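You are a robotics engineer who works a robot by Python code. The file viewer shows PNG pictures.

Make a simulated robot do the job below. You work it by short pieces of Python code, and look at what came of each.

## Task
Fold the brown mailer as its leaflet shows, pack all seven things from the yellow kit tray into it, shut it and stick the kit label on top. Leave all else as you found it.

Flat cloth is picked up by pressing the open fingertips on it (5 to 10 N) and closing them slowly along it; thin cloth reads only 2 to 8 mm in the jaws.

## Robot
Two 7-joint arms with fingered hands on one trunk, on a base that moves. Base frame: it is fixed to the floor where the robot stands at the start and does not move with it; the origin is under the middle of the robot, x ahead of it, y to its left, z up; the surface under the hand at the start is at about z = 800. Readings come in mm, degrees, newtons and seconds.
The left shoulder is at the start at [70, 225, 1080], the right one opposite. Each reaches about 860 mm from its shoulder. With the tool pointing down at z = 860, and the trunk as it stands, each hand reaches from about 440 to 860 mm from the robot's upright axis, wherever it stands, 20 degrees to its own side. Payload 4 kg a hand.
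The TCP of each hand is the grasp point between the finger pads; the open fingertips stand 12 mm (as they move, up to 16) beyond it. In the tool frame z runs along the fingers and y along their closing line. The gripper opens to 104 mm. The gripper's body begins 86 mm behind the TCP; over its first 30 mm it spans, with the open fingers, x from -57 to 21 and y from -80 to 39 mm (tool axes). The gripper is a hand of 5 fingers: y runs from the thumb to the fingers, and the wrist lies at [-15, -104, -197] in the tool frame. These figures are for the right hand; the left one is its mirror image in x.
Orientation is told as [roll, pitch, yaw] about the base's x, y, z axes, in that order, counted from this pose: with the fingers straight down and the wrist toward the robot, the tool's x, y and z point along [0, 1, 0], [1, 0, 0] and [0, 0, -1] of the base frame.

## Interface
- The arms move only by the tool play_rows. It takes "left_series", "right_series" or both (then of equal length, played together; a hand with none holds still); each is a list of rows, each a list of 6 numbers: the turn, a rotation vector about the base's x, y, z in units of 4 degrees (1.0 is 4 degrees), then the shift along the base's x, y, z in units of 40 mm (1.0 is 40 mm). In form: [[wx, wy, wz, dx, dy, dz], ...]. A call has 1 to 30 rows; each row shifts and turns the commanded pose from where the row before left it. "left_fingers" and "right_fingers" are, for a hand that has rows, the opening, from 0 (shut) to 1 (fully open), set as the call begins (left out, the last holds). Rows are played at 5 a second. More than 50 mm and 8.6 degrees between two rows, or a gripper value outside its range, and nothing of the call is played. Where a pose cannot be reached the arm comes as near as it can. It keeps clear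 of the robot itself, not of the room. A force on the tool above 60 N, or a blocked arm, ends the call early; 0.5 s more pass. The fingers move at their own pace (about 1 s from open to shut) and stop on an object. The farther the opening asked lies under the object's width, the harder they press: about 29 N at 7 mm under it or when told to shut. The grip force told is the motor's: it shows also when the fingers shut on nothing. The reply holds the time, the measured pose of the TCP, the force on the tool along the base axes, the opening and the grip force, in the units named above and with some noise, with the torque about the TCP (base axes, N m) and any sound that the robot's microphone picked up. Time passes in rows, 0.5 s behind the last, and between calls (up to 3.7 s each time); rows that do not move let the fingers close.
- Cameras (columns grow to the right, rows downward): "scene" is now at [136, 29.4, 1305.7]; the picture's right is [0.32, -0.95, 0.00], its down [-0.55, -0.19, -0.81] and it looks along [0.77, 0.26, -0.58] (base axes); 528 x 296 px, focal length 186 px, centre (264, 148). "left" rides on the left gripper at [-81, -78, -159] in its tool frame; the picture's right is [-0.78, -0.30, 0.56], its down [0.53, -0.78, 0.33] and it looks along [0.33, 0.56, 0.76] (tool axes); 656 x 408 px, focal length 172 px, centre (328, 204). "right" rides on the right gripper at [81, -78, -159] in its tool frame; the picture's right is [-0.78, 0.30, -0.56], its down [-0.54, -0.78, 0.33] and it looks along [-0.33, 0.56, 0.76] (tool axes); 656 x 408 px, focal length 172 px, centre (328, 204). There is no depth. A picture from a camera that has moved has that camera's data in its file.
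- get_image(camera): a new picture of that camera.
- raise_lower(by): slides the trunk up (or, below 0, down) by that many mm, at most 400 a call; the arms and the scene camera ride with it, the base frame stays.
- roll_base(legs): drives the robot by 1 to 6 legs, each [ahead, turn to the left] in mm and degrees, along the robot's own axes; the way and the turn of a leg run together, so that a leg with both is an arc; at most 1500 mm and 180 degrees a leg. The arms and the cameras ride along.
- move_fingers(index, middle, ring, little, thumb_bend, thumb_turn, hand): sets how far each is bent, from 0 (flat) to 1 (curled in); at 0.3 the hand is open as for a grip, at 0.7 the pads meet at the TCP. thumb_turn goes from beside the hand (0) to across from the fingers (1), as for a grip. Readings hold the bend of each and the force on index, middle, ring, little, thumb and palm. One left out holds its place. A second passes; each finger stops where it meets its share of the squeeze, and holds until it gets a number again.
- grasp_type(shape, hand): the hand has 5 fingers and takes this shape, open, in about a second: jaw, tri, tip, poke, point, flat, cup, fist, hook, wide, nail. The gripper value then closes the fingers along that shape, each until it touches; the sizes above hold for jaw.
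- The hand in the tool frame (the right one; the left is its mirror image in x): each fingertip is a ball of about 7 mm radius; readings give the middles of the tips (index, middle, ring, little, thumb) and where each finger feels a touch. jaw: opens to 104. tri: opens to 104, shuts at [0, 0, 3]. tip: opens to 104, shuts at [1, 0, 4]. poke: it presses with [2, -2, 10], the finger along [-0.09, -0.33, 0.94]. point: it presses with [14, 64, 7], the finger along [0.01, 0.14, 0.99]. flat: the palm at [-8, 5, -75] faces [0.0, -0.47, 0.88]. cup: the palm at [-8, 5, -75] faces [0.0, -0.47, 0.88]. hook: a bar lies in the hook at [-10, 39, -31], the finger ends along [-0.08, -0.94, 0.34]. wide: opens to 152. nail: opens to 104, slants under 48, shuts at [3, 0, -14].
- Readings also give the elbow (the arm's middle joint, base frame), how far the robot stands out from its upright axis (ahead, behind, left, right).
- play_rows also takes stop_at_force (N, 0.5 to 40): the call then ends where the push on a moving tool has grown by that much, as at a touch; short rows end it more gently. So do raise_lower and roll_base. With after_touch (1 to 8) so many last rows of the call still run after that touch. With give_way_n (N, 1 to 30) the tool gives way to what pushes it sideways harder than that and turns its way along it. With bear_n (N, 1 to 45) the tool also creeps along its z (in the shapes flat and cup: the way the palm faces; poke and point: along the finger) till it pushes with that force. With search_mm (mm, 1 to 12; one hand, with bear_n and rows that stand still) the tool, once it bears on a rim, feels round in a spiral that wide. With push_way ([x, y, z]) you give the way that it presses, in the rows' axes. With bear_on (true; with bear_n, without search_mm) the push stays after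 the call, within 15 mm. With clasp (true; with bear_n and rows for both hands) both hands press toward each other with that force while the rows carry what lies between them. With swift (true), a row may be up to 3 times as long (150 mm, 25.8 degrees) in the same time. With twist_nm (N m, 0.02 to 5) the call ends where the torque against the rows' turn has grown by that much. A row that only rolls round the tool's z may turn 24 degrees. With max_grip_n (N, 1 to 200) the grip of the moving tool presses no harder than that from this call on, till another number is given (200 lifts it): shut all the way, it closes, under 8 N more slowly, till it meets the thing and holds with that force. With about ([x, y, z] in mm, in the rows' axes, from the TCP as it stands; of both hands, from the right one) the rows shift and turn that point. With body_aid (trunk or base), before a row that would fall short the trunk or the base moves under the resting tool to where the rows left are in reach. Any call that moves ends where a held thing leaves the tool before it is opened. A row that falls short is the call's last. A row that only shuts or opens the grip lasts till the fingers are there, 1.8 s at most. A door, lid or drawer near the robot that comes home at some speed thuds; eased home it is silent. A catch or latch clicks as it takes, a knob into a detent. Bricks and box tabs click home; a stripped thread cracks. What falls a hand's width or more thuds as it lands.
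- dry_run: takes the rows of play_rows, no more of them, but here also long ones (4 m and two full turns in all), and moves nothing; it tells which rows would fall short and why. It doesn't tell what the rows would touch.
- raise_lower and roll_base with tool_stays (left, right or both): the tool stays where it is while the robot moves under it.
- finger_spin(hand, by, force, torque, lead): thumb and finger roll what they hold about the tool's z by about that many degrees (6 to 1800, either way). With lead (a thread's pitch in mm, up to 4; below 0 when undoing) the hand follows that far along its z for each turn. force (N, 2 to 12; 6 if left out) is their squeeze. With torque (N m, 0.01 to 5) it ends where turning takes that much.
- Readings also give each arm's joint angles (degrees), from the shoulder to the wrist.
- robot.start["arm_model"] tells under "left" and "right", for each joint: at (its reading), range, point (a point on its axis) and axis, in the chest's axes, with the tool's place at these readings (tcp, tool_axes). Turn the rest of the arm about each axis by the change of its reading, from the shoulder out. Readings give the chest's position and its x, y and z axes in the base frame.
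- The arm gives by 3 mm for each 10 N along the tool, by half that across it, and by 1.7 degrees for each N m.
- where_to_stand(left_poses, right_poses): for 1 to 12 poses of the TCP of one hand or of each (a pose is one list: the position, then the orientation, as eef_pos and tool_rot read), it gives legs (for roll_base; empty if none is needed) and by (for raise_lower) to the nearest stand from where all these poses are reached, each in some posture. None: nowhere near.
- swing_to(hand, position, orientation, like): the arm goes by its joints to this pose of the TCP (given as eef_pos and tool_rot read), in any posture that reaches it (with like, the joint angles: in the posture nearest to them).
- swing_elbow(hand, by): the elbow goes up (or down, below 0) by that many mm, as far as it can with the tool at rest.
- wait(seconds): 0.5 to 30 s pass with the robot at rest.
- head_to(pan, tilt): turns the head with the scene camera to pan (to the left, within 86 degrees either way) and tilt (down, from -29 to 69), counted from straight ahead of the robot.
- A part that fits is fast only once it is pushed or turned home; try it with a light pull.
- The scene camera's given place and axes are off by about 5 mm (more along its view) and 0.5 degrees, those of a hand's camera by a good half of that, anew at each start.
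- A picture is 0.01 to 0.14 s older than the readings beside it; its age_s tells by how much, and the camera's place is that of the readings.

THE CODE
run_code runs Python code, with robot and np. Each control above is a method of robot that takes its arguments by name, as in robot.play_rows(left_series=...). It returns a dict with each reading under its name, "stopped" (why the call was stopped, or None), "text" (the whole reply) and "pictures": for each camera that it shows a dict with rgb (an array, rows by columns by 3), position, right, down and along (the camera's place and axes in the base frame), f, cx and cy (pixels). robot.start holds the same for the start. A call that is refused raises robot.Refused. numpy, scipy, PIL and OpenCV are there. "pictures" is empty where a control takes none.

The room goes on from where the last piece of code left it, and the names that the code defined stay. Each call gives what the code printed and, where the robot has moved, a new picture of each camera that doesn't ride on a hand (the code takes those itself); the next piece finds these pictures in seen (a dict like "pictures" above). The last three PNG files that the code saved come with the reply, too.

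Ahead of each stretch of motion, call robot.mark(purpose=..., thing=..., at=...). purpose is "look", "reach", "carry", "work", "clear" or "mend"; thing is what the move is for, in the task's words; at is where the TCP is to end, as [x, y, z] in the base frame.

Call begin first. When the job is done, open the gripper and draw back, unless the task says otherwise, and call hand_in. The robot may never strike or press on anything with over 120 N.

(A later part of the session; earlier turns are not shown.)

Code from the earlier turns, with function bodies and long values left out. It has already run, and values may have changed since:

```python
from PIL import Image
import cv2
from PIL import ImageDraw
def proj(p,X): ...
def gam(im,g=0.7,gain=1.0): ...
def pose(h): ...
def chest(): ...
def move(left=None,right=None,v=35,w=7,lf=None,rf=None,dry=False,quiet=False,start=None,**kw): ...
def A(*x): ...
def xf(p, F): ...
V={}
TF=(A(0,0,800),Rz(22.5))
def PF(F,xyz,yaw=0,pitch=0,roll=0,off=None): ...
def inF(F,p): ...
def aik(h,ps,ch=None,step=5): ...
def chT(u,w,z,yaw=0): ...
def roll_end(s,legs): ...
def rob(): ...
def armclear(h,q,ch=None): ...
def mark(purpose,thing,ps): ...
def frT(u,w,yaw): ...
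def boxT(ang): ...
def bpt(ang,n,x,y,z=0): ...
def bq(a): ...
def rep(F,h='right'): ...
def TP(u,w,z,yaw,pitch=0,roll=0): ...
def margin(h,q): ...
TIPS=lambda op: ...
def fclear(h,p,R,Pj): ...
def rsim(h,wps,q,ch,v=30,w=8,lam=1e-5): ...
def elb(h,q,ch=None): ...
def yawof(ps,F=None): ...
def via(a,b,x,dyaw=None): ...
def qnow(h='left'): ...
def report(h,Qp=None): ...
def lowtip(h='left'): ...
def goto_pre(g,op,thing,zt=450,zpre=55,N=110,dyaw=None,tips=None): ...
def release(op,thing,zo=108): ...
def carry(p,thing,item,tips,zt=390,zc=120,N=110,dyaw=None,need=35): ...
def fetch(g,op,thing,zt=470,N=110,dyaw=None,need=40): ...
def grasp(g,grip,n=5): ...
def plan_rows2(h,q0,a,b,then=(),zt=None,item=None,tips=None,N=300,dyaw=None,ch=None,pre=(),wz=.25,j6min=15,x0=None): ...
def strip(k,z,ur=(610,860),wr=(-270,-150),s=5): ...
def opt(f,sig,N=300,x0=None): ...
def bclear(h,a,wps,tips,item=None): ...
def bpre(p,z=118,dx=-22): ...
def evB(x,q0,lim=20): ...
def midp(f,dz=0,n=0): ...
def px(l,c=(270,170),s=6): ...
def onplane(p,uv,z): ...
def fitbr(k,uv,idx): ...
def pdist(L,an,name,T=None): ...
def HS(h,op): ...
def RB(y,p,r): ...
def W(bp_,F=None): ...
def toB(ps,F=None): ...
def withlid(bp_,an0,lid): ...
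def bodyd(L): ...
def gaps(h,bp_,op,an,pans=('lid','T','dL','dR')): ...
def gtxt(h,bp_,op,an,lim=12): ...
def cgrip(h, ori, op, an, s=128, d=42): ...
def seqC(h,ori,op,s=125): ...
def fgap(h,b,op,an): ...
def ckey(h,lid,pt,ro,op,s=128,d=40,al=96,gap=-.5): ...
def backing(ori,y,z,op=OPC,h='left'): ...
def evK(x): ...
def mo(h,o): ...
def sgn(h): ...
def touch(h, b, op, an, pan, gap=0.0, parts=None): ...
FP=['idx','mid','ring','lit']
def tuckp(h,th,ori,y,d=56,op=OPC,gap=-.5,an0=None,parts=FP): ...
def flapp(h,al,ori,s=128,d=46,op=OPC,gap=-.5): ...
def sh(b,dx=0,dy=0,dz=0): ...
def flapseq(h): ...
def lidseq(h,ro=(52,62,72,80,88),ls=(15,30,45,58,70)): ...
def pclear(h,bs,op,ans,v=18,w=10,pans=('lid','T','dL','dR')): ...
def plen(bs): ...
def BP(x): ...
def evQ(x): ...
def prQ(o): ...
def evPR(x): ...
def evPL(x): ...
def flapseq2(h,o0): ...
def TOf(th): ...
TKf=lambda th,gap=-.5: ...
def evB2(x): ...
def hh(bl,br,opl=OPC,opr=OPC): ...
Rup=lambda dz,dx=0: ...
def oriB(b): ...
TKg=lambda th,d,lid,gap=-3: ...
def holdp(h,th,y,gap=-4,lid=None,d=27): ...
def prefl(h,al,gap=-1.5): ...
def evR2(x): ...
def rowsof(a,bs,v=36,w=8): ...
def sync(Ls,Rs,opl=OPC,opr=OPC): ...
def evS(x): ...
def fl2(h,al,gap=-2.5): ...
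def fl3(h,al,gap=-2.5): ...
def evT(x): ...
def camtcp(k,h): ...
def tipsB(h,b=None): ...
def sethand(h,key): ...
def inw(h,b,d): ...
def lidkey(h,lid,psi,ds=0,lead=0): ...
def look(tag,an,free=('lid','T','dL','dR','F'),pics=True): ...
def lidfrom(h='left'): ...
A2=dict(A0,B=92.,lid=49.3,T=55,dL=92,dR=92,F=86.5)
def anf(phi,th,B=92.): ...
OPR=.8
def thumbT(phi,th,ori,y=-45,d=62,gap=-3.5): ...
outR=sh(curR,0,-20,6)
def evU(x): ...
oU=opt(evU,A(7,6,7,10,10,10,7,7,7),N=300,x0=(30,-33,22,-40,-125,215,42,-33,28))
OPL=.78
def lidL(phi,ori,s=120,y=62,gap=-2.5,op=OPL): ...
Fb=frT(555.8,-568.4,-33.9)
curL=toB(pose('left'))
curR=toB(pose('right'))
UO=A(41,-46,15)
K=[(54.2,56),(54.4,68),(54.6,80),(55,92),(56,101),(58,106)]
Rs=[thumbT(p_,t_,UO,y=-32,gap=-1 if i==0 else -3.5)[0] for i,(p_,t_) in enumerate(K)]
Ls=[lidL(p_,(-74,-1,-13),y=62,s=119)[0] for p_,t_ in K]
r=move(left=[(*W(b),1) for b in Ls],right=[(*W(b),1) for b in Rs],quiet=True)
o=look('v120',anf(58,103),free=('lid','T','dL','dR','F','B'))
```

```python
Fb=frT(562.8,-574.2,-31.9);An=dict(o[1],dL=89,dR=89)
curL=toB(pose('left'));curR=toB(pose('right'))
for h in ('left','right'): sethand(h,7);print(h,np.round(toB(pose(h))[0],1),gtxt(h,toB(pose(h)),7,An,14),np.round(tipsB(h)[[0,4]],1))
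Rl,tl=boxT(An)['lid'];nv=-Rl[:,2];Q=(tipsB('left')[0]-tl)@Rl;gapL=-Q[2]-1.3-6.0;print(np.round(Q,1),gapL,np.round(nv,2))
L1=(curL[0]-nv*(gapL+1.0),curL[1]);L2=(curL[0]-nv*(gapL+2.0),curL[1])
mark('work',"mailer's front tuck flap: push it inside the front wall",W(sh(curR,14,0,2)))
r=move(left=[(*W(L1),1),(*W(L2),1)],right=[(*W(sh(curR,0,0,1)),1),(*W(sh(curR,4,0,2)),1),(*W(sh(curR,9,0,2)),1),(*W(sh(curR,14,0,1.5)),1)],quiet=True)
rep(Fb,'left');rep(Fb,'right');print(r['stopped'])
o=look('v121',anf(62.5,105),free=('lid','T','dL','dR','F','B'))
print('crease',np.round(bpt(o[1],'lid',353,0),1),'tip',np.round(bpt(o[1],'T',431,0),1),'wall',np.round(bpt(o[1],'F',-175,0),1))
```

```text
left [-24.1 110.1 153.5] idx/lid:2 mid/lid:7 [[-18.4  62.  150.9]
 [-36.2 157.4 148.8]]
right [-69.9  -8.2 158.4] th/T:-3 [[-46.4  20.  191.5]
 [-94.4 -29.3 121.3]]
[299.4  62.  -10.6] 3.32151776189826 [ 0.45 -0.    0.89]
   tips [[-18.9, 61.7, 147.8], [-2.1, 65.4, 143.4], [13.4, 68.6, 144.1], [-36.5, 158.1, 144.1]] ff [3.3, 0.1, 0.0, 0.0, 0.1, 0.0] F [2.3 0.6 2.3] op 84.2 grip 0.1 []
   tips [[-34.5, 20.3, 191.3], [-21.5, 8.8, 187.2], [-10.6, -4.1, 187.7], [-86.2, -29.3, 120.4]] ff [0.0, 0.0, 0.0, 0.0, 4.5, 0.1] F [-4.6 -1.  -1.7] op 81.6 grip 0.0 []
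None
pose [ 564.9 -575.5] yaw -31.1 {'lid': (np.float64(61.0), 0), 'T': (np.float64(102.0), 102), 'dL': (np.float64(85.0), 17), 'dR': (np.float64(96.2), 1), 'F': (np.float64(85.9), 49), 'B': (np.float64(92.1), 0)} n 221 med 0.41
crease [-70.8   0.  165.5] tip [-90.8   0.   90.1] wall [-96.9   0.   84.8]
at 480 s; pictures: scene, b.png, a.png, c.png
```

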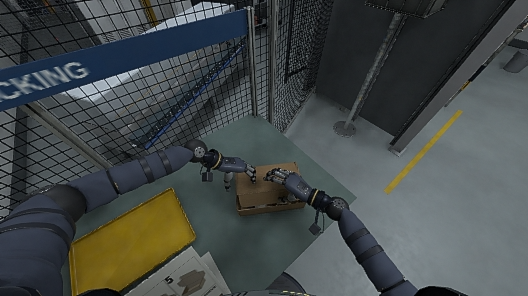

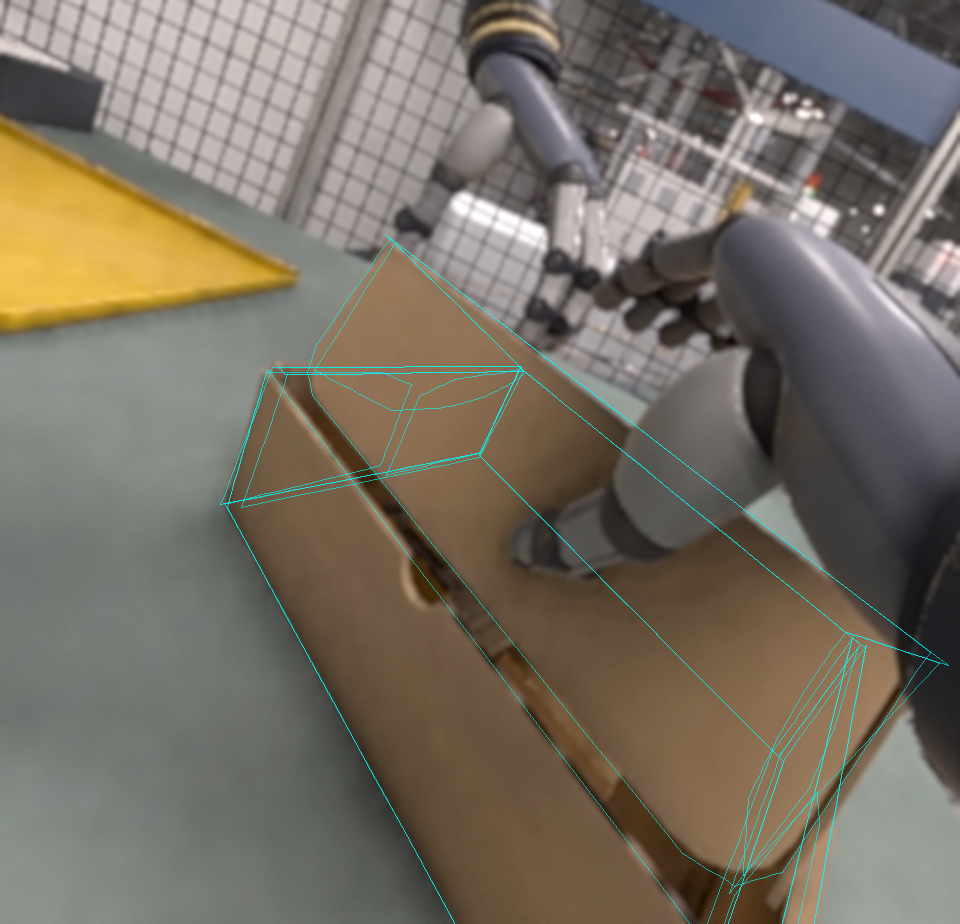

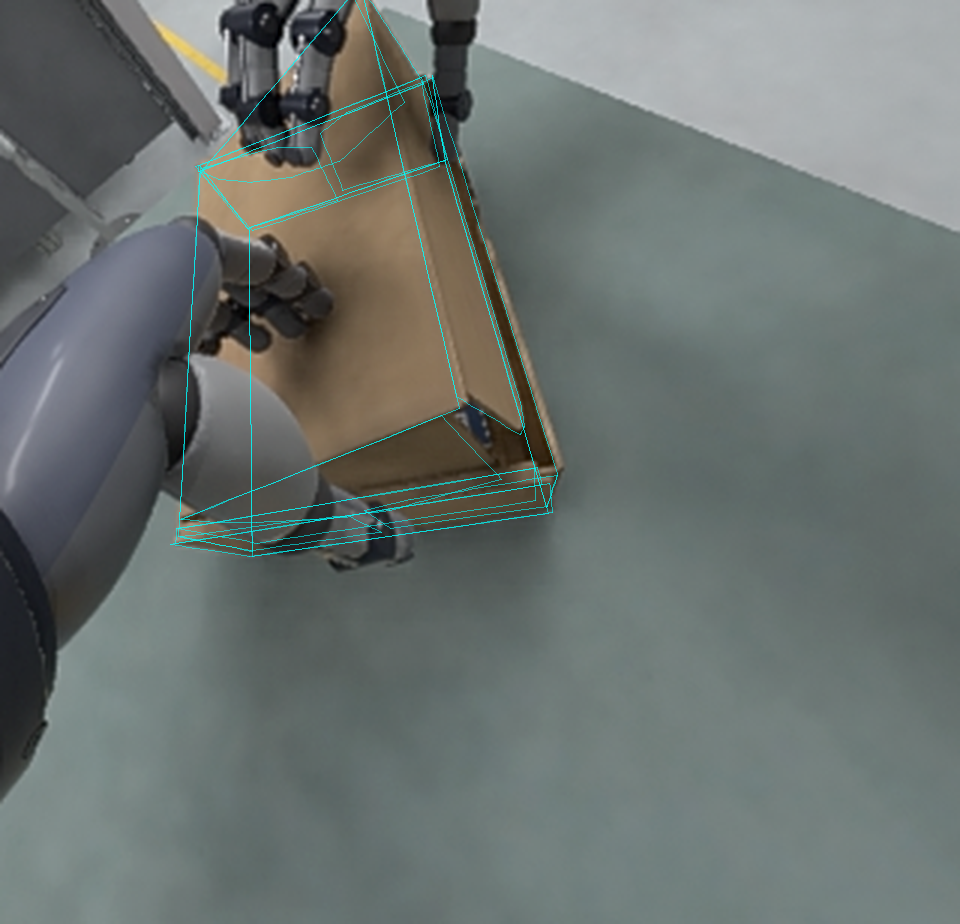

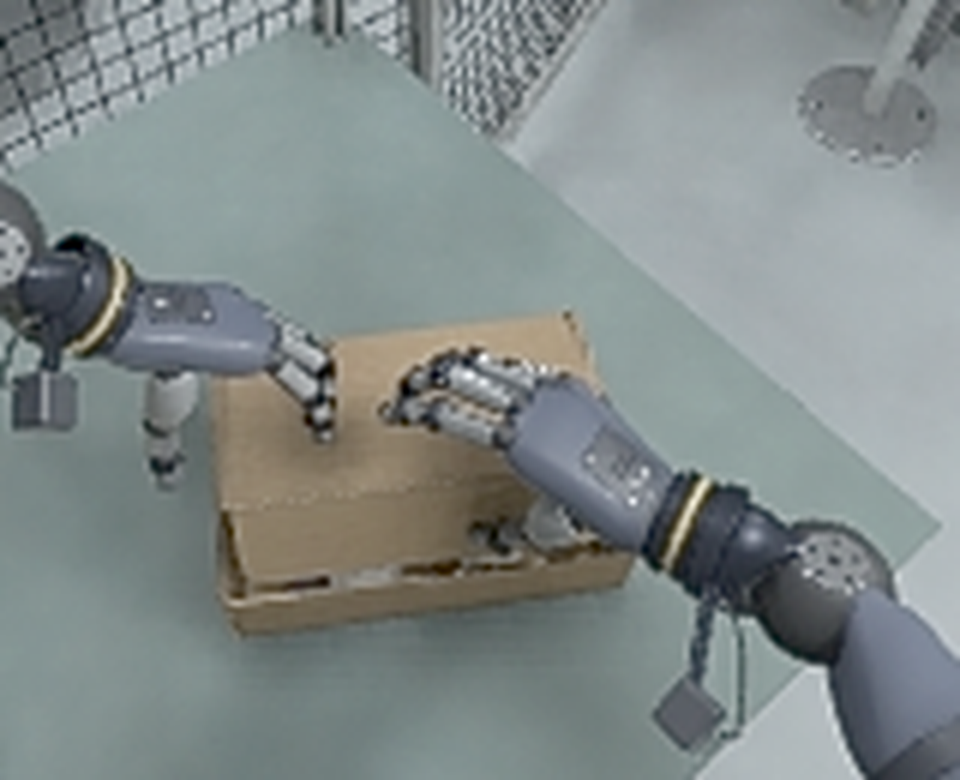

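```python
Fb=frT(564.9,-575.5,-31.1);An=dict(o[1],dL=89,dR=89)
curL=toB(pose('left'));curR=toB(pose('right'))
def follow(b,pt,an1,an2,pan):
    R1,t1=boxT(an1)[pan];R2,t2=boxT(an2)[pan];return (b[0]+(R2@R1.T@(pt-t1)+t2-pt),b[1])
pL=tipsB('left')[0];pR_=tipsB('right')[4]
ans=[dict(An,lid=An['lid']+d,T=An['T']+e) for d,e in ((2,0.5),(4.2,-.3),(6.5,-2))]
Ls=[sh(follow(curL,pL,An,a_,'lid'),0,0,-.5) for a_ in ans];Rs=[follow(curR,pR_,An,a_,'T') for a_ in ans]
for a_,l,r_ in zip(ans,Ls,Rs): print(np.round(bpt(a_,'T',431,0),1),np.round(l[0]-curL[0],1),np.round(r_[0]-curR[0],1),gtxt('right',r_,7,a_,14))
mark('work',"mailer's lid: shut it with the tuck flap inside",W(Ls[-1]))
r=move(left=[(*W(b),1) for b in Ls],right=[(*W(b),1) for b in Rs],quiet=True)
rep(Fb,'left');rep(Fb,'right');print(r['stopped'])
o=look('v122',ans[-1],free=('lid','T','F','B'))
print('crease',np.round(bpt(o[1],'lid',353,0),1),'tip',np.round(bpt(o[1],'T',431,0),1),'wall',np.round(bpt(o[1],'F',-175,0),1))
```

```text
[-90.3   0.   83.7] [-2.1  0.  -4.3] [-0.7  0.  -6.3] th/T:-6
[-91.1   0.   77. ] [-4.3  0.  -8.6] [ -2.4   0.  -13. ] th/T:-6
[-93.    0.   70.2] [ -6.4   0.  -13.2] [ -4.5   0.  -19.8] th/T:-6 th/body:9
   tips [[-27.1, 61.4, 136.9], [-9.3, 65.7, 131.9], [6.2, 68.8, 132.7], [-42.6, 158.8, 132.2]] ff [2.9, 2.2, 0.0, 0.0, 0.0, 0.1] F [3.4 0.4 4.7] op 84.1 grip 0.0 []
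   tips [[-39.6, 19.2, 170.9], [-26.8, 7.6, 166.7], [-16.0, -5.4, 167.2], [-88.6, -28.7, 101.1]] ff [0.1, 0.0, 0.1, 0.1, 4.5, 0.1] F [-3.1 -2.1 -0.9] op 83.1 grip 0.0 []
None
pose [ 564.9 -575.3] yaw -31.0 {'lid': (np.float64(72.9), 0), 'T': (np.float64(102.1), 72), 'F': (np.float64(86.3), 44), 'B': (np.float64(90.7), 0)} n 186 med 0.24
crease [-80.7   0.  135.3] tip [-86.6   0.   57.5] wall [-96.4   0.   84.8]
at 481 s; pictures: scene, b.png, a.png, c.png
```

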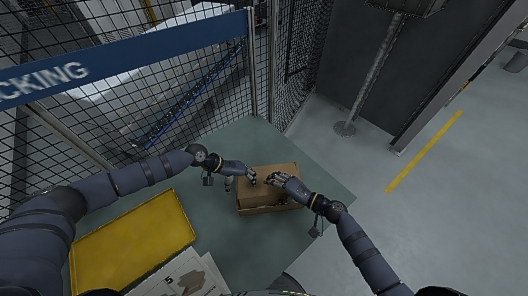

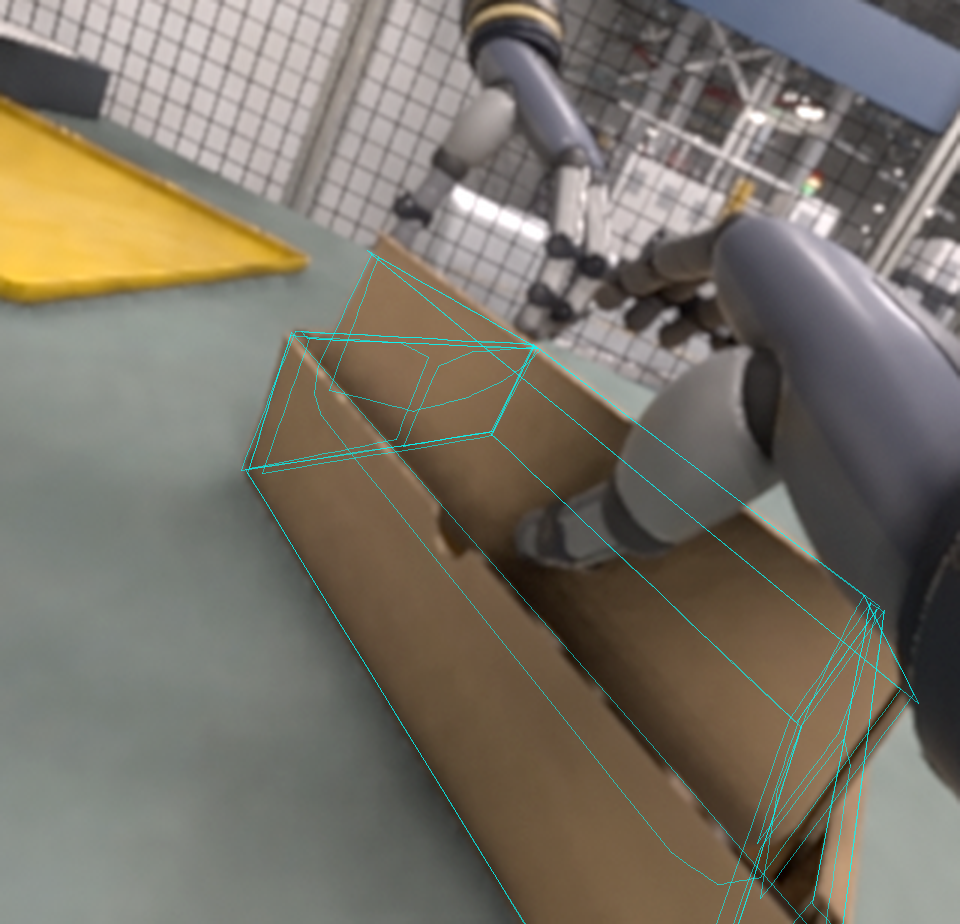

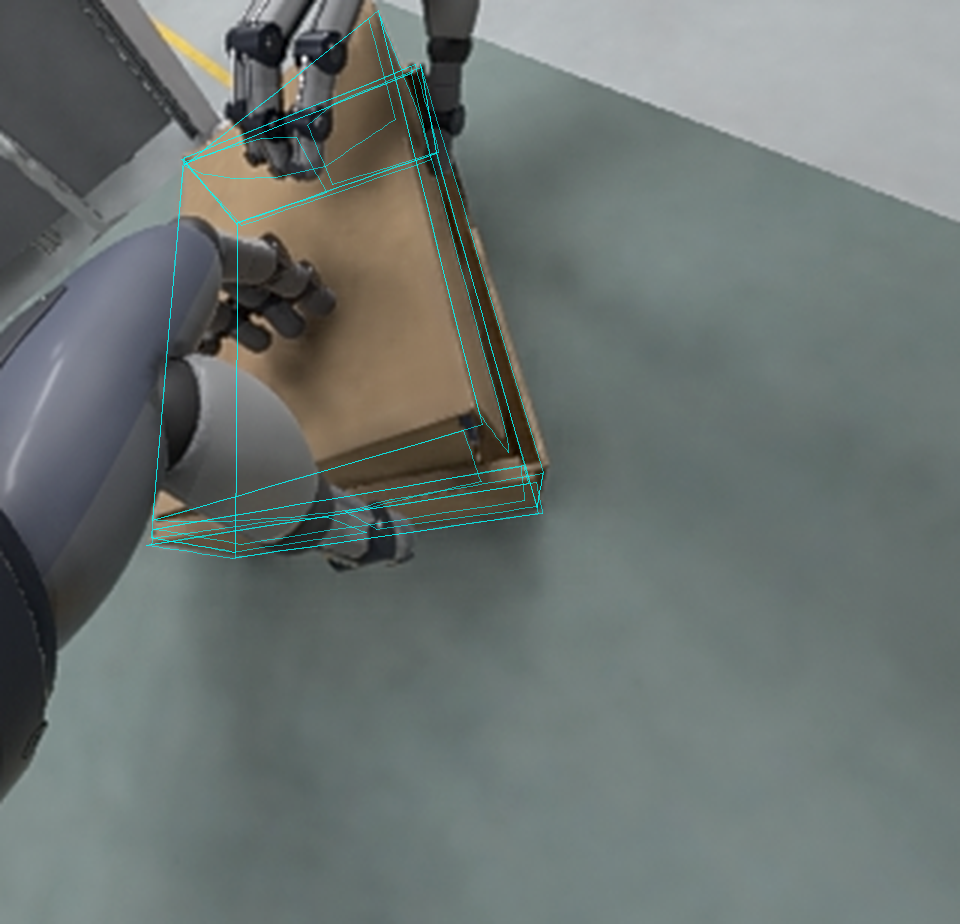

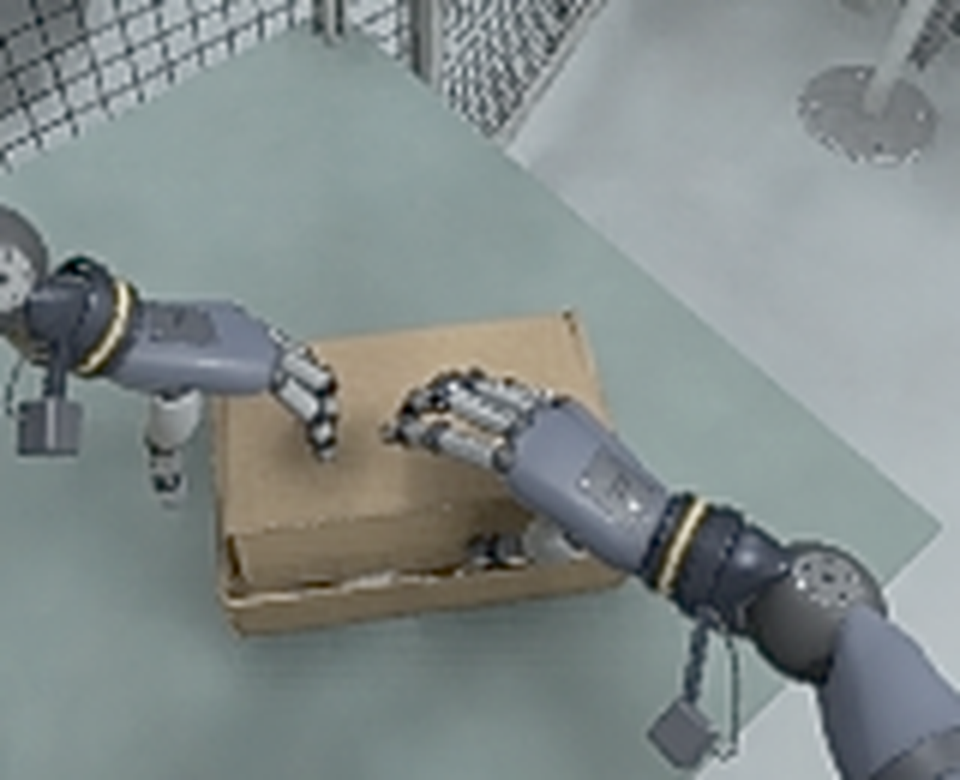

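```python
Fb=frT(564.9,-575.4,-31.05);A2=dict(A2,F=86.3)
curL=toB(pose('left'));curR=toB(pose('right'));print(np.round(curL[0],1),oriB(curL),np.round(lidL(69.3,oriB(curL),s=124,y=61.5)[0][0],1))
Ls=[lidL(p_,o_,s=s_,y=61.5,gap=-3)[0] for p_,o_,s_ in ((70,(-77,0,-12),124),(74,(-77,2,-10),124),(79,(-78,4,-7),124.5),(84,(-79,6,-4),125),(87.5,(-79,7,-2),125),(90,(-80,8,-1),125))]
parkR=(A(-15,-150,185),RB(70,-12,5))
Rs=[sh(curR,-10,-3,3),sh(curR,-18,-14,20)];Rs+=rowsof(Rs[-1],[parkR],v=34,w=8)
print([np.round(b[0]) for b in Ls],sync(Ls,Rs,OPL,OPR),pclear('right',Rs[1:],OPR,[anf(70,100)],pans=('lid','T')),rsim('right',[W(b) for b in [curR]+Rs],qnow('right'),chest())[:3])
mark('work',"mailer's lid: press it shut",W(Ls[-1]))
r=move(left=[(*W(b),1) for b in Ls],right=[(*W(b),1) for b in Rs],quiet=True)
rep(Fb,'left');rep(Fb,'right');print(r['stopped'])
o=look('v123',anf(89,88),free=('lid','F','B'))
print('crease',np.round(bpt(o[1],'lid',353,0),1),'wall',np.round(bpt(o[1],'F',-175,0),1))
```

```text
[-30.7 111.4 137.3] [-77.  -1. -13.] [-30.4 109.4 135.8]
[array([-31., 109., 135.]), array([-34., 109., 129.]), array([-37., 109., 120.]), array([-39., 109., 112.]), array([-40., 109., 105.]), array([-39., 108., 101.])] [36, 54, 65, 81, 100, 118, 137, 154] -7.189849911434365 (np.float64(40.51762937986418), np.float64(271.340692121323), np.float64(37.49773370959992))
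   tips [[-38.6, 60.0, 91.1], [-22.0, 64.7, 90.8], [-6.1, 64.1, 94.9], [-49.5, 156.4, 104.0]] ff [0.0, 7.3, 0.0, 0.0, 0.1, 0.0] F [0.8 0.4 7.5] op 83.0 grip 0.1 []
   tips [[-4.8, -100.2, 193.9], [11.6, -106.7, 191.9], [27.3, -112.3, 194.9], [-31.6, -193.6, 174.0]] ff [0.0, 0.0, 0.0, 0.0, 0.0, 0.0] F [ 0.4  0.7 -0.2] op 83.2 grip 0.1 []
None
pose [ 563.3 -573.2] yaw -30.1 {'lid': (np.float64(91.0), 0), 'F': (np.float64(90.1), 85), 'B': (np.float64(88.7), 0)} n 174 med 0.46
crease [-85.   0.  86.] wall [-90.8   0.   85. ]
at 483 s; pictures: scene, b.png, a.png, c.png
```

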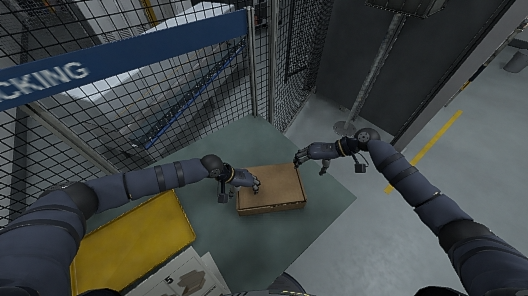

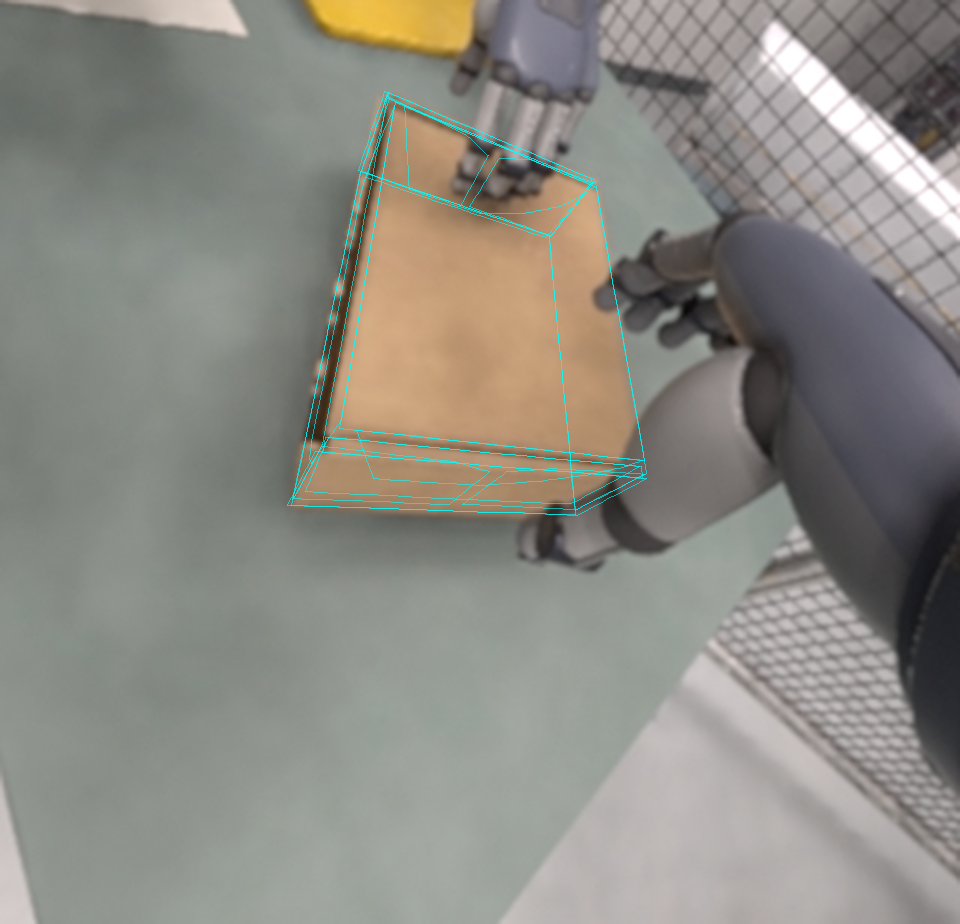

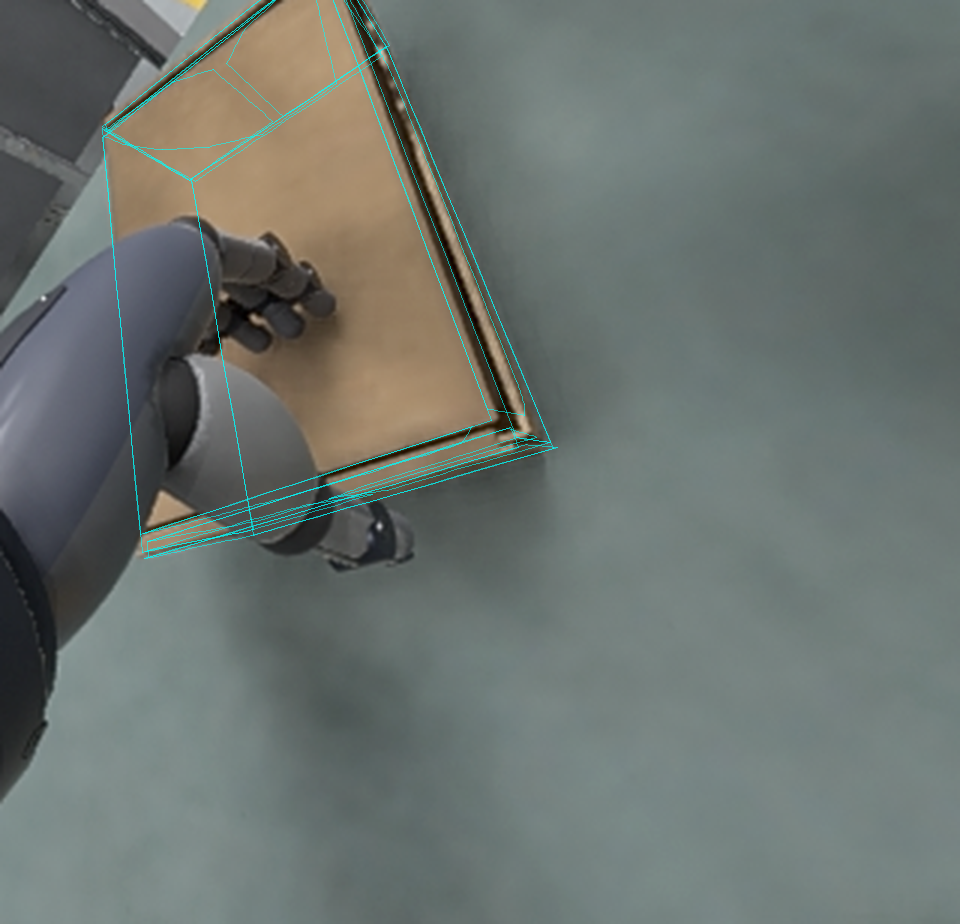

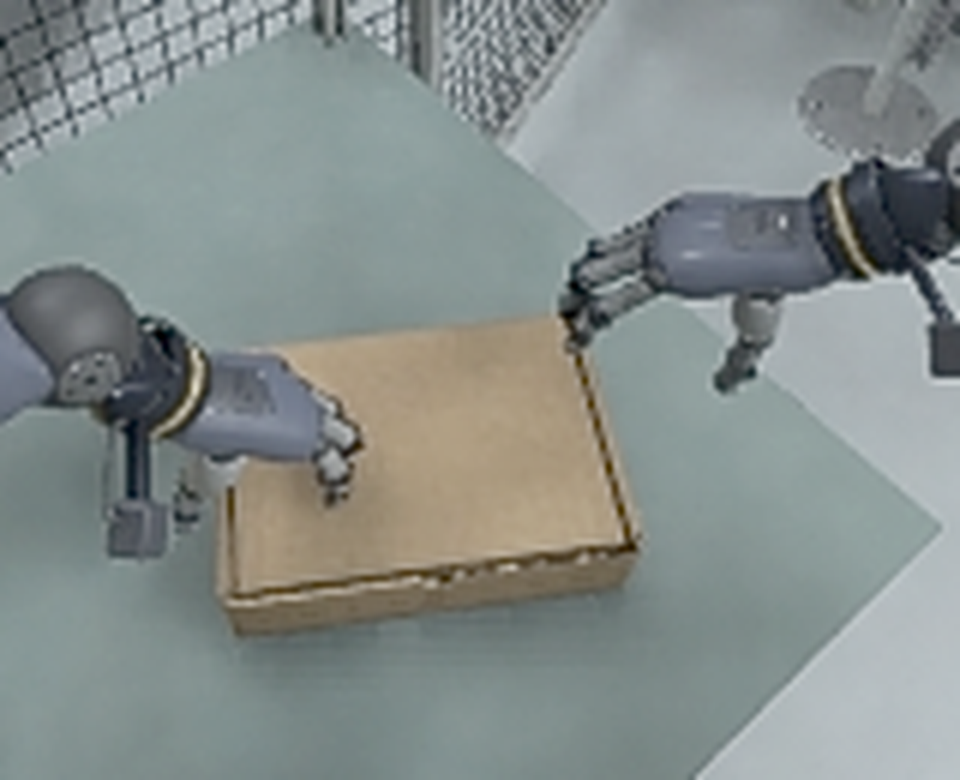

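```python
out=[]
for k in V:
    p=xf(V[k],TF);c=A(900,248,74)
    uv,w=proj(p,c[None]);d=np.linalg.norm(A(*p['position'])-c)
    H,W_=p['rgb'].shape[:2]
    if w[0]>0 and 10<uv[0,0]<W_-10 and 10<uv[0,1]<H-10: out.append((round(d*w[0]/d),round(d),k,np.round(uv[0]).tolist(),np.round(p['position']).tolist()))
for o_ in sorted(out,key=lambda x:x[0])[:24]: print(o_)
def tile(k,c=A(915,248,50),half=110,size=420):
    p=xf(V[k],TF);uv,w=proj(p,c[None]);hw=p['f']*half/w[0];u,v=uv[0]
    I_=Image.fromarray(gam(p['rgb'],.65,1.2)).transform((size,size),Image.EXTENT,(u-hw,v-hw,u+hw,v+hw),Image.BICUBIC)
    ImageDraw.Draw(I_).text((4,4),k,fill=(255,0,0));return np.array(I_)
ks=[o_[2] for o_ in sorted(out,key=lambda x:x[0])[:12]]
Image.fromarray(np.concatenate([np.concatenate([tile(k) for k in ks[i:i+4]],1) for i in (0,4,8)],0)).save('a.png')
```

```text
(276, 311, 'v100_left', [239.0, 215.0], [735.0, -2.0, 158.0])
(299, 323, 'v99_left', [260.0, 220.0], [729.0, 0.0, 190.0])
(455, 516, 'v0c_left', [320.0, 112.0], [472.0, 385.0, 328.0])
(482, 1007, 'v36_left', [77.0, 396.0], [369.0, -594.0, 227.0])
(518, 938, 'v35_left', [100.0, 329.0], [526.0, -596.0, 243.0])
(540, 994, 'v6_left', [100.0, 341.0], [478.0, -639.0, 230.0])
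(574, 1048, 'v40_left', [107.0, 347.0], [310.0, -614.0, 166.0])
(588, 982, 'v121_right', [117.0, 111.0], [327.0, -536.0, 224.0])
(588, 981, 'v122_right', [120.0, 106.0], [322.0, -534.0, 204.0])
(597, 1050, 'v41_left', [114.0, 331.0], [311.0, -616.0, 167.0])
(599, 983, 'v120_right', [123.0, 114.0], [316.0, -527.0, 224.0])
(611, 1162, 'v106_right', [87.0, 66.0], [497.0, -797.0, 380.0])
(625, 1096, 'v108_right', [118.0, 72.0], [469.0, -712.0, 379.0])
(628, 670, 'v1c_left', [282.0, 248.0], [424.0, 76.0, 514.0])
(632, 1015, 'v119_right', [122.0, 137.0], [282.0, -525.0, 301.0])
(635, 1106, 'v73_scene', [20.0, 252.0], [288.0, -340.0, 783.0])
(637, 1105, 'v99_scene', [21.0, 250.0], [283.0, -335.0, 782.0])
(639, 1107, 'v74_scene', [21.0, 250.0], [282.0, -335.0, 784.0])
(639, 1107, 'v75_scene', [22.0, 250.0], [282.0, -334.0, 785.0])
(639, 1106, 'v78_scene', [21.0, 250.0], [283.0, -334.0, 784.0])
(639, 1108, 'v79_scene', [21.0, 250.0], [282.0, -335.0, 784.0])
(639, 1106, 'v81_scene', [21.0, 250.0], [282.0, -334.0, 784.0])
(639, 1107, 'v83_scene', [21.0, 250.0], [282.0, -335.0, 784.0])
(639, 1107, 'v84_scene', [21.0, 250.0], [282.0, -335.0, 784.0])
at 483 s; pictures: a.png
```

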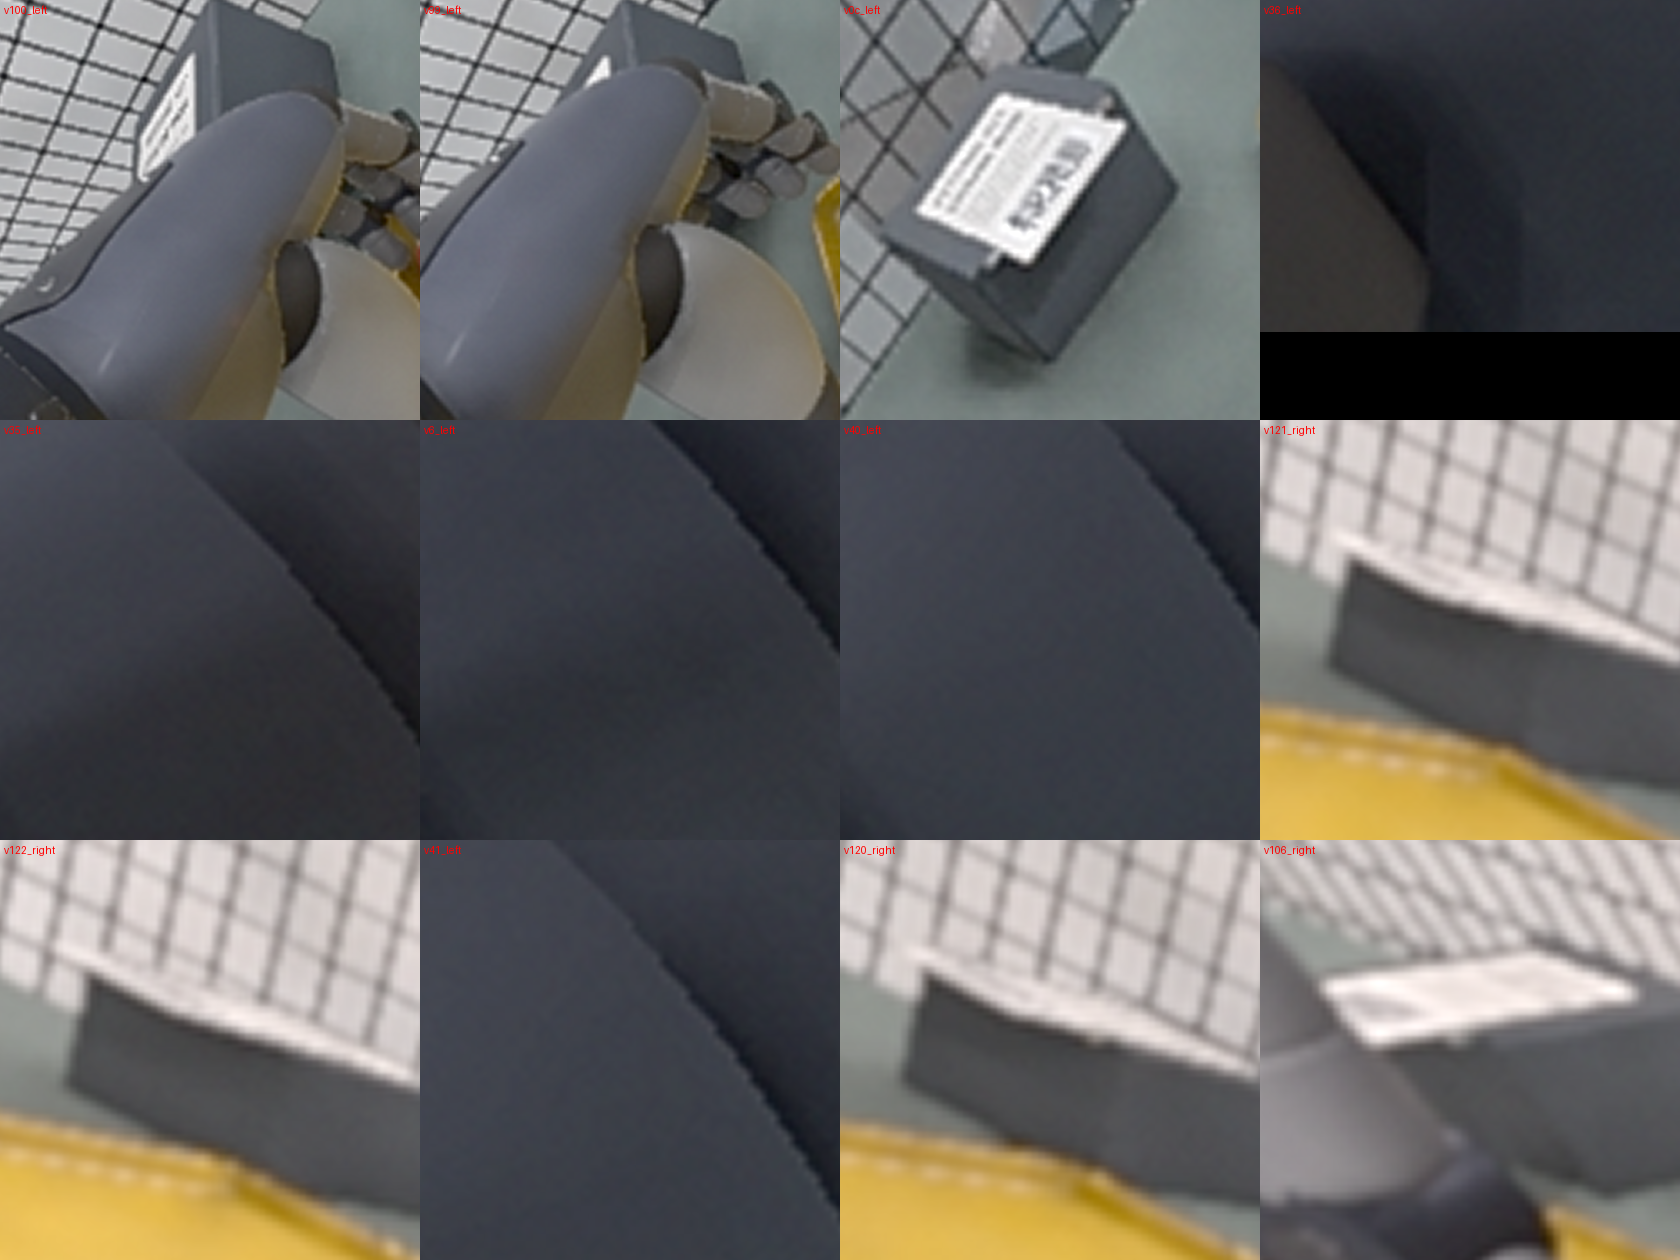

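```python
Fb=frT(564.3,-574.6,-30.7)
def bestp(ps,ch=None,mm=10):
    ch=ch or chest();out=[]
    for m,q,el,wr in aik('left',ps,ch,step=10)[0]:
        M=margin('left',q);c=armclear('left',q,ch)[0]
        if M>=mm: out.append((min(M,25)+min(c,70)+.5*min(abs(q[5]),20),q,M,c,inF(TF,el),inF(TF,wr)))
    out.sort(key=lambda x:-x[0]);return out
def pb(o): return '%s mg %.0f leaf %.0f el %s wr %s'%(np.round(o[1]).astype(int),o[2],o[3],np.round(o[4]).astype(int),np.round(o[5]).astype(int))
for yw in (0,15,30):
  for pt,ro in ((-58,0),(-50,0),(-58,15),(-50,20)):
    a_=bestp(TP(876,248,75,yw,pt,ro));b_=bestp(PF(Fb,(-50,-19,105),yw,pt,ro))
    print(yw,pt,ro,'\n    pick',[pb(o_) for o_ in a_[:2]],'\n    place',[pb(o_) for o_ in b_[:2]])
```

```text
0 -58 0 
    pick [] 
    place ['[  -7  -10  -42   64 -125  -61  121] mg 13 leaf 62 el [ 310 -164  264] wr [ 328 -439  121]', '[ -7 -10 -42  64  55  61 -59] mg 13 leaf 62 el [ 310 -164  264] wr [ 328 -439  121]']
0 -50 0 
    pick [] 
    place ['[ -12  -13  -37   73 -121  -50  112] mg 10 leaf 81 el [ 283 -158  270] wr [ 332 -441  152]', '[-12 -13 -37  73  59  50 -68] mg 10 leaf 81 el [ 283 -158  270] wr [ 332 -441  152]']
0 -58 15 
    pick [] 
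    place ['[  8 -11 -66  52 -95 -88 108] mg 12 leaf 43 el [ 365 -220  270] wr [ 304 -484  119]', '[  8 -11 -66  52  85  88 -72] mg 12 leaf 43 el [ 365 -220  270] wr [ 304 -484  119]']
0 -50 20 
    pick ['[   9   53 -111   22  154   64    7] mg 10 leaf 60 el [550  58 372] wr [663 195 117]', '[  6  53 -99  22 145  63   5] mg 10 leaf 56 el [545  63 373] wr [663 195 117]'] 
    place ['[  9 -12 -67  56 -85 -89  97] mg 11 leaf 41 el [ 369 -226  271] wr [ 301 -502  147]', '[  9 -12 -67  56  95  89 -83] mg 11 leaf 41 el [ 369 -226  271] wr [ 301 -502  147]']
15 -58 0 
    pick [] 
    place ['[  8 -12 -66  50 -93 -90 116] mg 11 leaf 47 el [ 363 -226  272] wr [ 301 -491  121]', '[  8 -12 -66  50  87  90 -64] mg 11 leaf 47 el [ 363 -226  272] wr [ 301 -491  121]']
15 -50 0 
    pick [] 
    place ['[  4 -11 -60  60 -91 -83 108] mg 12 leaf 54 el [ 351 -207  267] wr [ 306 -492  152]', '[  4 -11 -60  60  89  83 -72] mg 12 leaf 54 el [ 351 -207  267] wr [ 306 -492  152]']
15 -58 15 
    pick [] 
    place []
15 -50 20 
    pick ['[  3  57 -72  36 147  63 -18] mg 17 leaf 71 el [551  77 391] wr [684 141 117]', '[ -2  56 -58  36 139  62 -21] mg 24 leaf 61 el [539  82 386] wr [684 141 117]'] 
    place []
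30 -58 0 
    pick [] 
    place []
30 -50 0 
    pick ['[  1  58 -71  37 145  61  -4] mg 19 leaf 69 el [548  82 394] wr [679 152 122]', '[ -4  57 -57  37 137  59  -7] mg 25 leaf 61 el [536  88 390] wr [679 152 122]'] 
    place []
30 -58 15 
    pick [] 
    place []
30 -50 20 
    pick ['[  6  54 -62  36 -23 -66 146] mg 24 leaf 78 el [557  61 381] wr [718  95 117]', '[ 11  55 -75  36 -15 -67 150] mg 22 leaf 88 el [568  55 387] wr [718  95 117]'] 
    place []
at 483 s; pictures: none, as the robot has not moved
```

```python
print(rob(),chest())
```

```text
[ 180.46 -258.11  -37.8 ] (array([ 266.4, -169.1, 1385.7]), array([[ 0.96,  0.27, -0.  ],
       [-0.27,  0.96,  0.  ],
       [ 0.  ,  0.  ,  1.  ]]))
at 483 s; pictures: none, as the robot has not moved
```

```python
s0=rob();zc=chest()[0][2]-800
def placeP(yw,pt,ro,psi,c=(0,-19),z=104):
    # TCP for a label whose middle is at c; the label's long axis lies psi to the right of the hand's yaw
    a=np.radians(yw-psi);return PF(Fb,(c[0]-48*np.cos(a),c[1]-48*np.sin(a),z),yw,pt,ro)
print('crosswise');
for yw in (-60,):
    for pt in (-50,-60):
        for o_ in bestp(placeP(yw,pt,0,30))[:6]: print(yw,pt,pb(o_))
res=[]
for legs in [[(d,t)] for d in (-300,-200,-100,0,100) for t in (-60,-40,-20,0,20,40,60)]+[[(0,t),(d,t2)] for t,d,t2 in ((-50,200,50),(-60,250,60),(-40,200,0),(-60,200,0),(-75,250,75),(60,-250,-30),(70,-300,-50))]:
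    s=roll_end(s0,legs)
    if s[0]>290: continue
    ch=chT(s[0],s[1],zc,s[2]);b_=[o_ for o_ in bestp(placeP(30,-52,0,30),ch) if o_[3]>50]
    if b_: res.append((b_[0][0],legs,np.round(s),pb(b_[0])))
for r_ in sorted(res,key=lambda x:-x[0]): print(round(r_[0]),*r_[1:])
```

```text
crosswise
-60 -50 [ 35  33 -90  76  55  35  -7] mg 56 leaf 72 el [605 -94 351] wr [ 597 -332  151]
-60 -50 [  42   33 -102   76   66   40  -12] mg 45 leaf 80 el [ 624 -112  369] wr [ 597 -332  151]
-60 -50 [  49   31 -114   76   76   46  -15] mg 33 leaf 86 el [ 638 -133  387] wr [ 597 -332  151]
-60 -50 [  55   28 -125   76   85   53  -16] mg 22 leaf 89 el [ 648 -158  403] wr [ 597 -332  151]
-60 -50 [ 28  33 -78  76  40  30   1] mg 56 leaf 59 el [584 -80 333] wr [ 597 -332  151]
-60 -50 [  60   24 -135   76   93   59  -16] mg 12 leaf 91 el [ 653 -185  419] wr [ 597 -332  151]
-60 -60 [  38   28 -101   65   59   55   -5] mg 46 leaf 72 el [ 605 -125  348] wr [ 597 -327  112]
-60 -60 [  44   27 -113   65   69   60   -8] mg 34 leaf 79 el [ 618 -144  362] wr [ 597 -327  112]
-60 -60 [  49   25 -123   65   78   65  -10] mg 24 leaf 84 el [ 627 -166  376] wr [ 597 -327  112]
-60 -60 [ 32  29 -90  65  48  50  -1] mg 52 leaf 61 el [ 588 -110  334] wr [ 597 -327  112]
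-60 -60 [  53   21 -134   65   87   70  -10] mg 13 leaf 86 el [ 632 -189  388] wr [ 597 -327  112]
-60 -60 [ 26  28 -79  65  36  46   5] mg 51 leaf 46 el [569 -97 319] wr [ 597 -327  112]
103 [(0, -75), (250, 75)] [ 239. -483.  -38.] [ -28    0  -48   83 -111  -91  114] mg 23 leaf 102 el [ 311 -274  288] wr [ 294 -549  143]
100 [(-200, -60)] [108. -81. -98.] [ 11   2   1  59  95  95 -70] mg 20 leaf 80 el [ 322 -265  266] wr [ 294 -549  143]
100 [(0, -60), (250, 60)] [ 271. -479.  -38.] [ -29   -3  -50   80 -113  -94  115] mg 20 leaf 90 el [ 327 -278  292] wr [ 294 -549  143]
99 [(-200, -40)] [ 76. -92. -78.] [ 28  -2 -29  36 -72 -96 118] mg 19 leaf 98 el [ 327 -285  304] wr [ 294 -549  143]
95 [(-100, -40)] [ 128. -175.  -78.] [  7  -8 -15  62 -94 -95 109] mg 15 leaf 76 el [ 325 -264  264] wr [ 294 -549  143]
95 [(-100, -60)] [ 144. -170.  -98.] [ -4  -8   6  76 -96 -92 108] mg 15 leaf 83 el [ 314 -261  258] wr [ 294 -549  143]
94 [(0, -50), (200, 50)] [ 269. -430.  -38.] [ -24   -9  -50   74 -113  -94  114] mg 14 leaf 84 el [ 329 -274  284] wr [ 294 -549  143]
93 [(0, -40), (200, 0)] [ 223. -454.  -78.] [ -39  -10  -20   91 -108  -99  123] mg 13 leaf 91 el [ 353 -302  324] wr [ 294 -549  143]
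92 [(0, -60), (200, 0)] [ 153. -456.  -98.] [-48 -11  -3  98 -96 -96 129] mg 12 leaf 126 el [ 336 -323  353] wr [ 294 -549  143]
92 [(-100, -20)] [ 114. -184.  -58.] [  24  -11  -50   40  -71 -100  117] mg 12 leaf 76 el [ 348 -284  297] wr [ 294 -549  143]
91 [(0, -60)] [ 180. -258.  -98.] [-18 -12   1  87 -99 -96 111] mg 11 leaf 72 el [ 336 -269  273] wr [ 294 -549  143]
90 [(-300, -60)] [ 72.   7. -98.] [ 35   7  -1  22 -82 -90 123] mg 10 leaf 139 el [ 295 -299  328] wr [ 294 -549  143]
76 [(0, -20)] [ 180. -258.  -58.] [   3  -13  -39   59  -94 -100  111] mg 10 leaf 56 el [ 352 -271  268] wr [ 294 -549  143]
76 [(0, -40)] [ 180. -258.  -78.] [ -8  -9 -20  75 -97 -99 109] mg 14 leaf 52 el [ 353 -267  261] wr [ 294 -549  143]
at 483 s; pictures: none, as the robot has not moved
```

```python
print([k for k in V][:24])
def pageview(k,s=2.6):
    p=xf(V[k],TF);W_=int(421*s);H=int(302*s)
    ww=172-(np.arange(W_)+.5)/s;t=1-(np.arange(H)+.5)/H
    P=np.stack([327+151*t[:,None]+0*ww[None],0*t[:,None]+ww[None],262*t[:,None]+0*ww[None]],-1)
    uv,w=proj(p,P);return cv2.remap(gam(p['rgb'],.8,1.1),(uv[...,0]-.5).astype(np.float32),(uv[...,1]-.5).astype(np.float32),cv2.INTER_CUBIC)
cand=[]
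for k in V:
    p=xf(V[k],TF);c=A(360,-190,60);n_=A(-262,0,151)/302.
    uv,w=proj(p,c[None]);v_=A(*p['position'])-c;H,W_=p['rgb'].shape[:2]
    if w[0]>0 and 10<uv[0,0]<W_-10 and 10<uv[0,1]<H-10 and v_@n_>0: cand.append((p['f']/w[0]*np.sqrt(v_@n_/np.linalg.norm(v_)),k))
cand.sort(reverse=True);print(cand[:8])
Image.fromarray(np.concatenate([np.concatenate([pageview(k,1.8) for _,k in cand[i:i+2]],1) for i in (0,2)],0)).save('a.png')
```

```text
['v3_scene', 'v3_left', 'v3_right', 'v3c_left', 'v3c_right', 'v3c_scene', 'v1c_left', 'v1c_right', 'v0c_left', 'v0c_right', 'v0c_scene', 'v1c_scene', 'v4_scene', 'v4_left', 'v4_right', 'v5_scene', 'v5_left', 'v5_right', 'v6_scene', 'v6_left', 'v6_right', 'v7_scene', 'v7_left', 'v7_right']
[(np.float64(0.5498935611159657), 'v0c_right'), (np.float64(0.4149155440994607), 'v1c_right'), (np.float64(0.37130700063649485), 'v0c_scene'), (np.float64(0.32986968087007035), 'v1c_scene'), (np.float64(0.3112103142122272), 'v3_left'), (np.float64(0.3100149556139014), 'v3c_left'), (np.float64(0.30017346583401067), 'v1c_left'), (np.float64(0.275822728315745), 'v123_right')]
at 483 s; pictures: a.png
```

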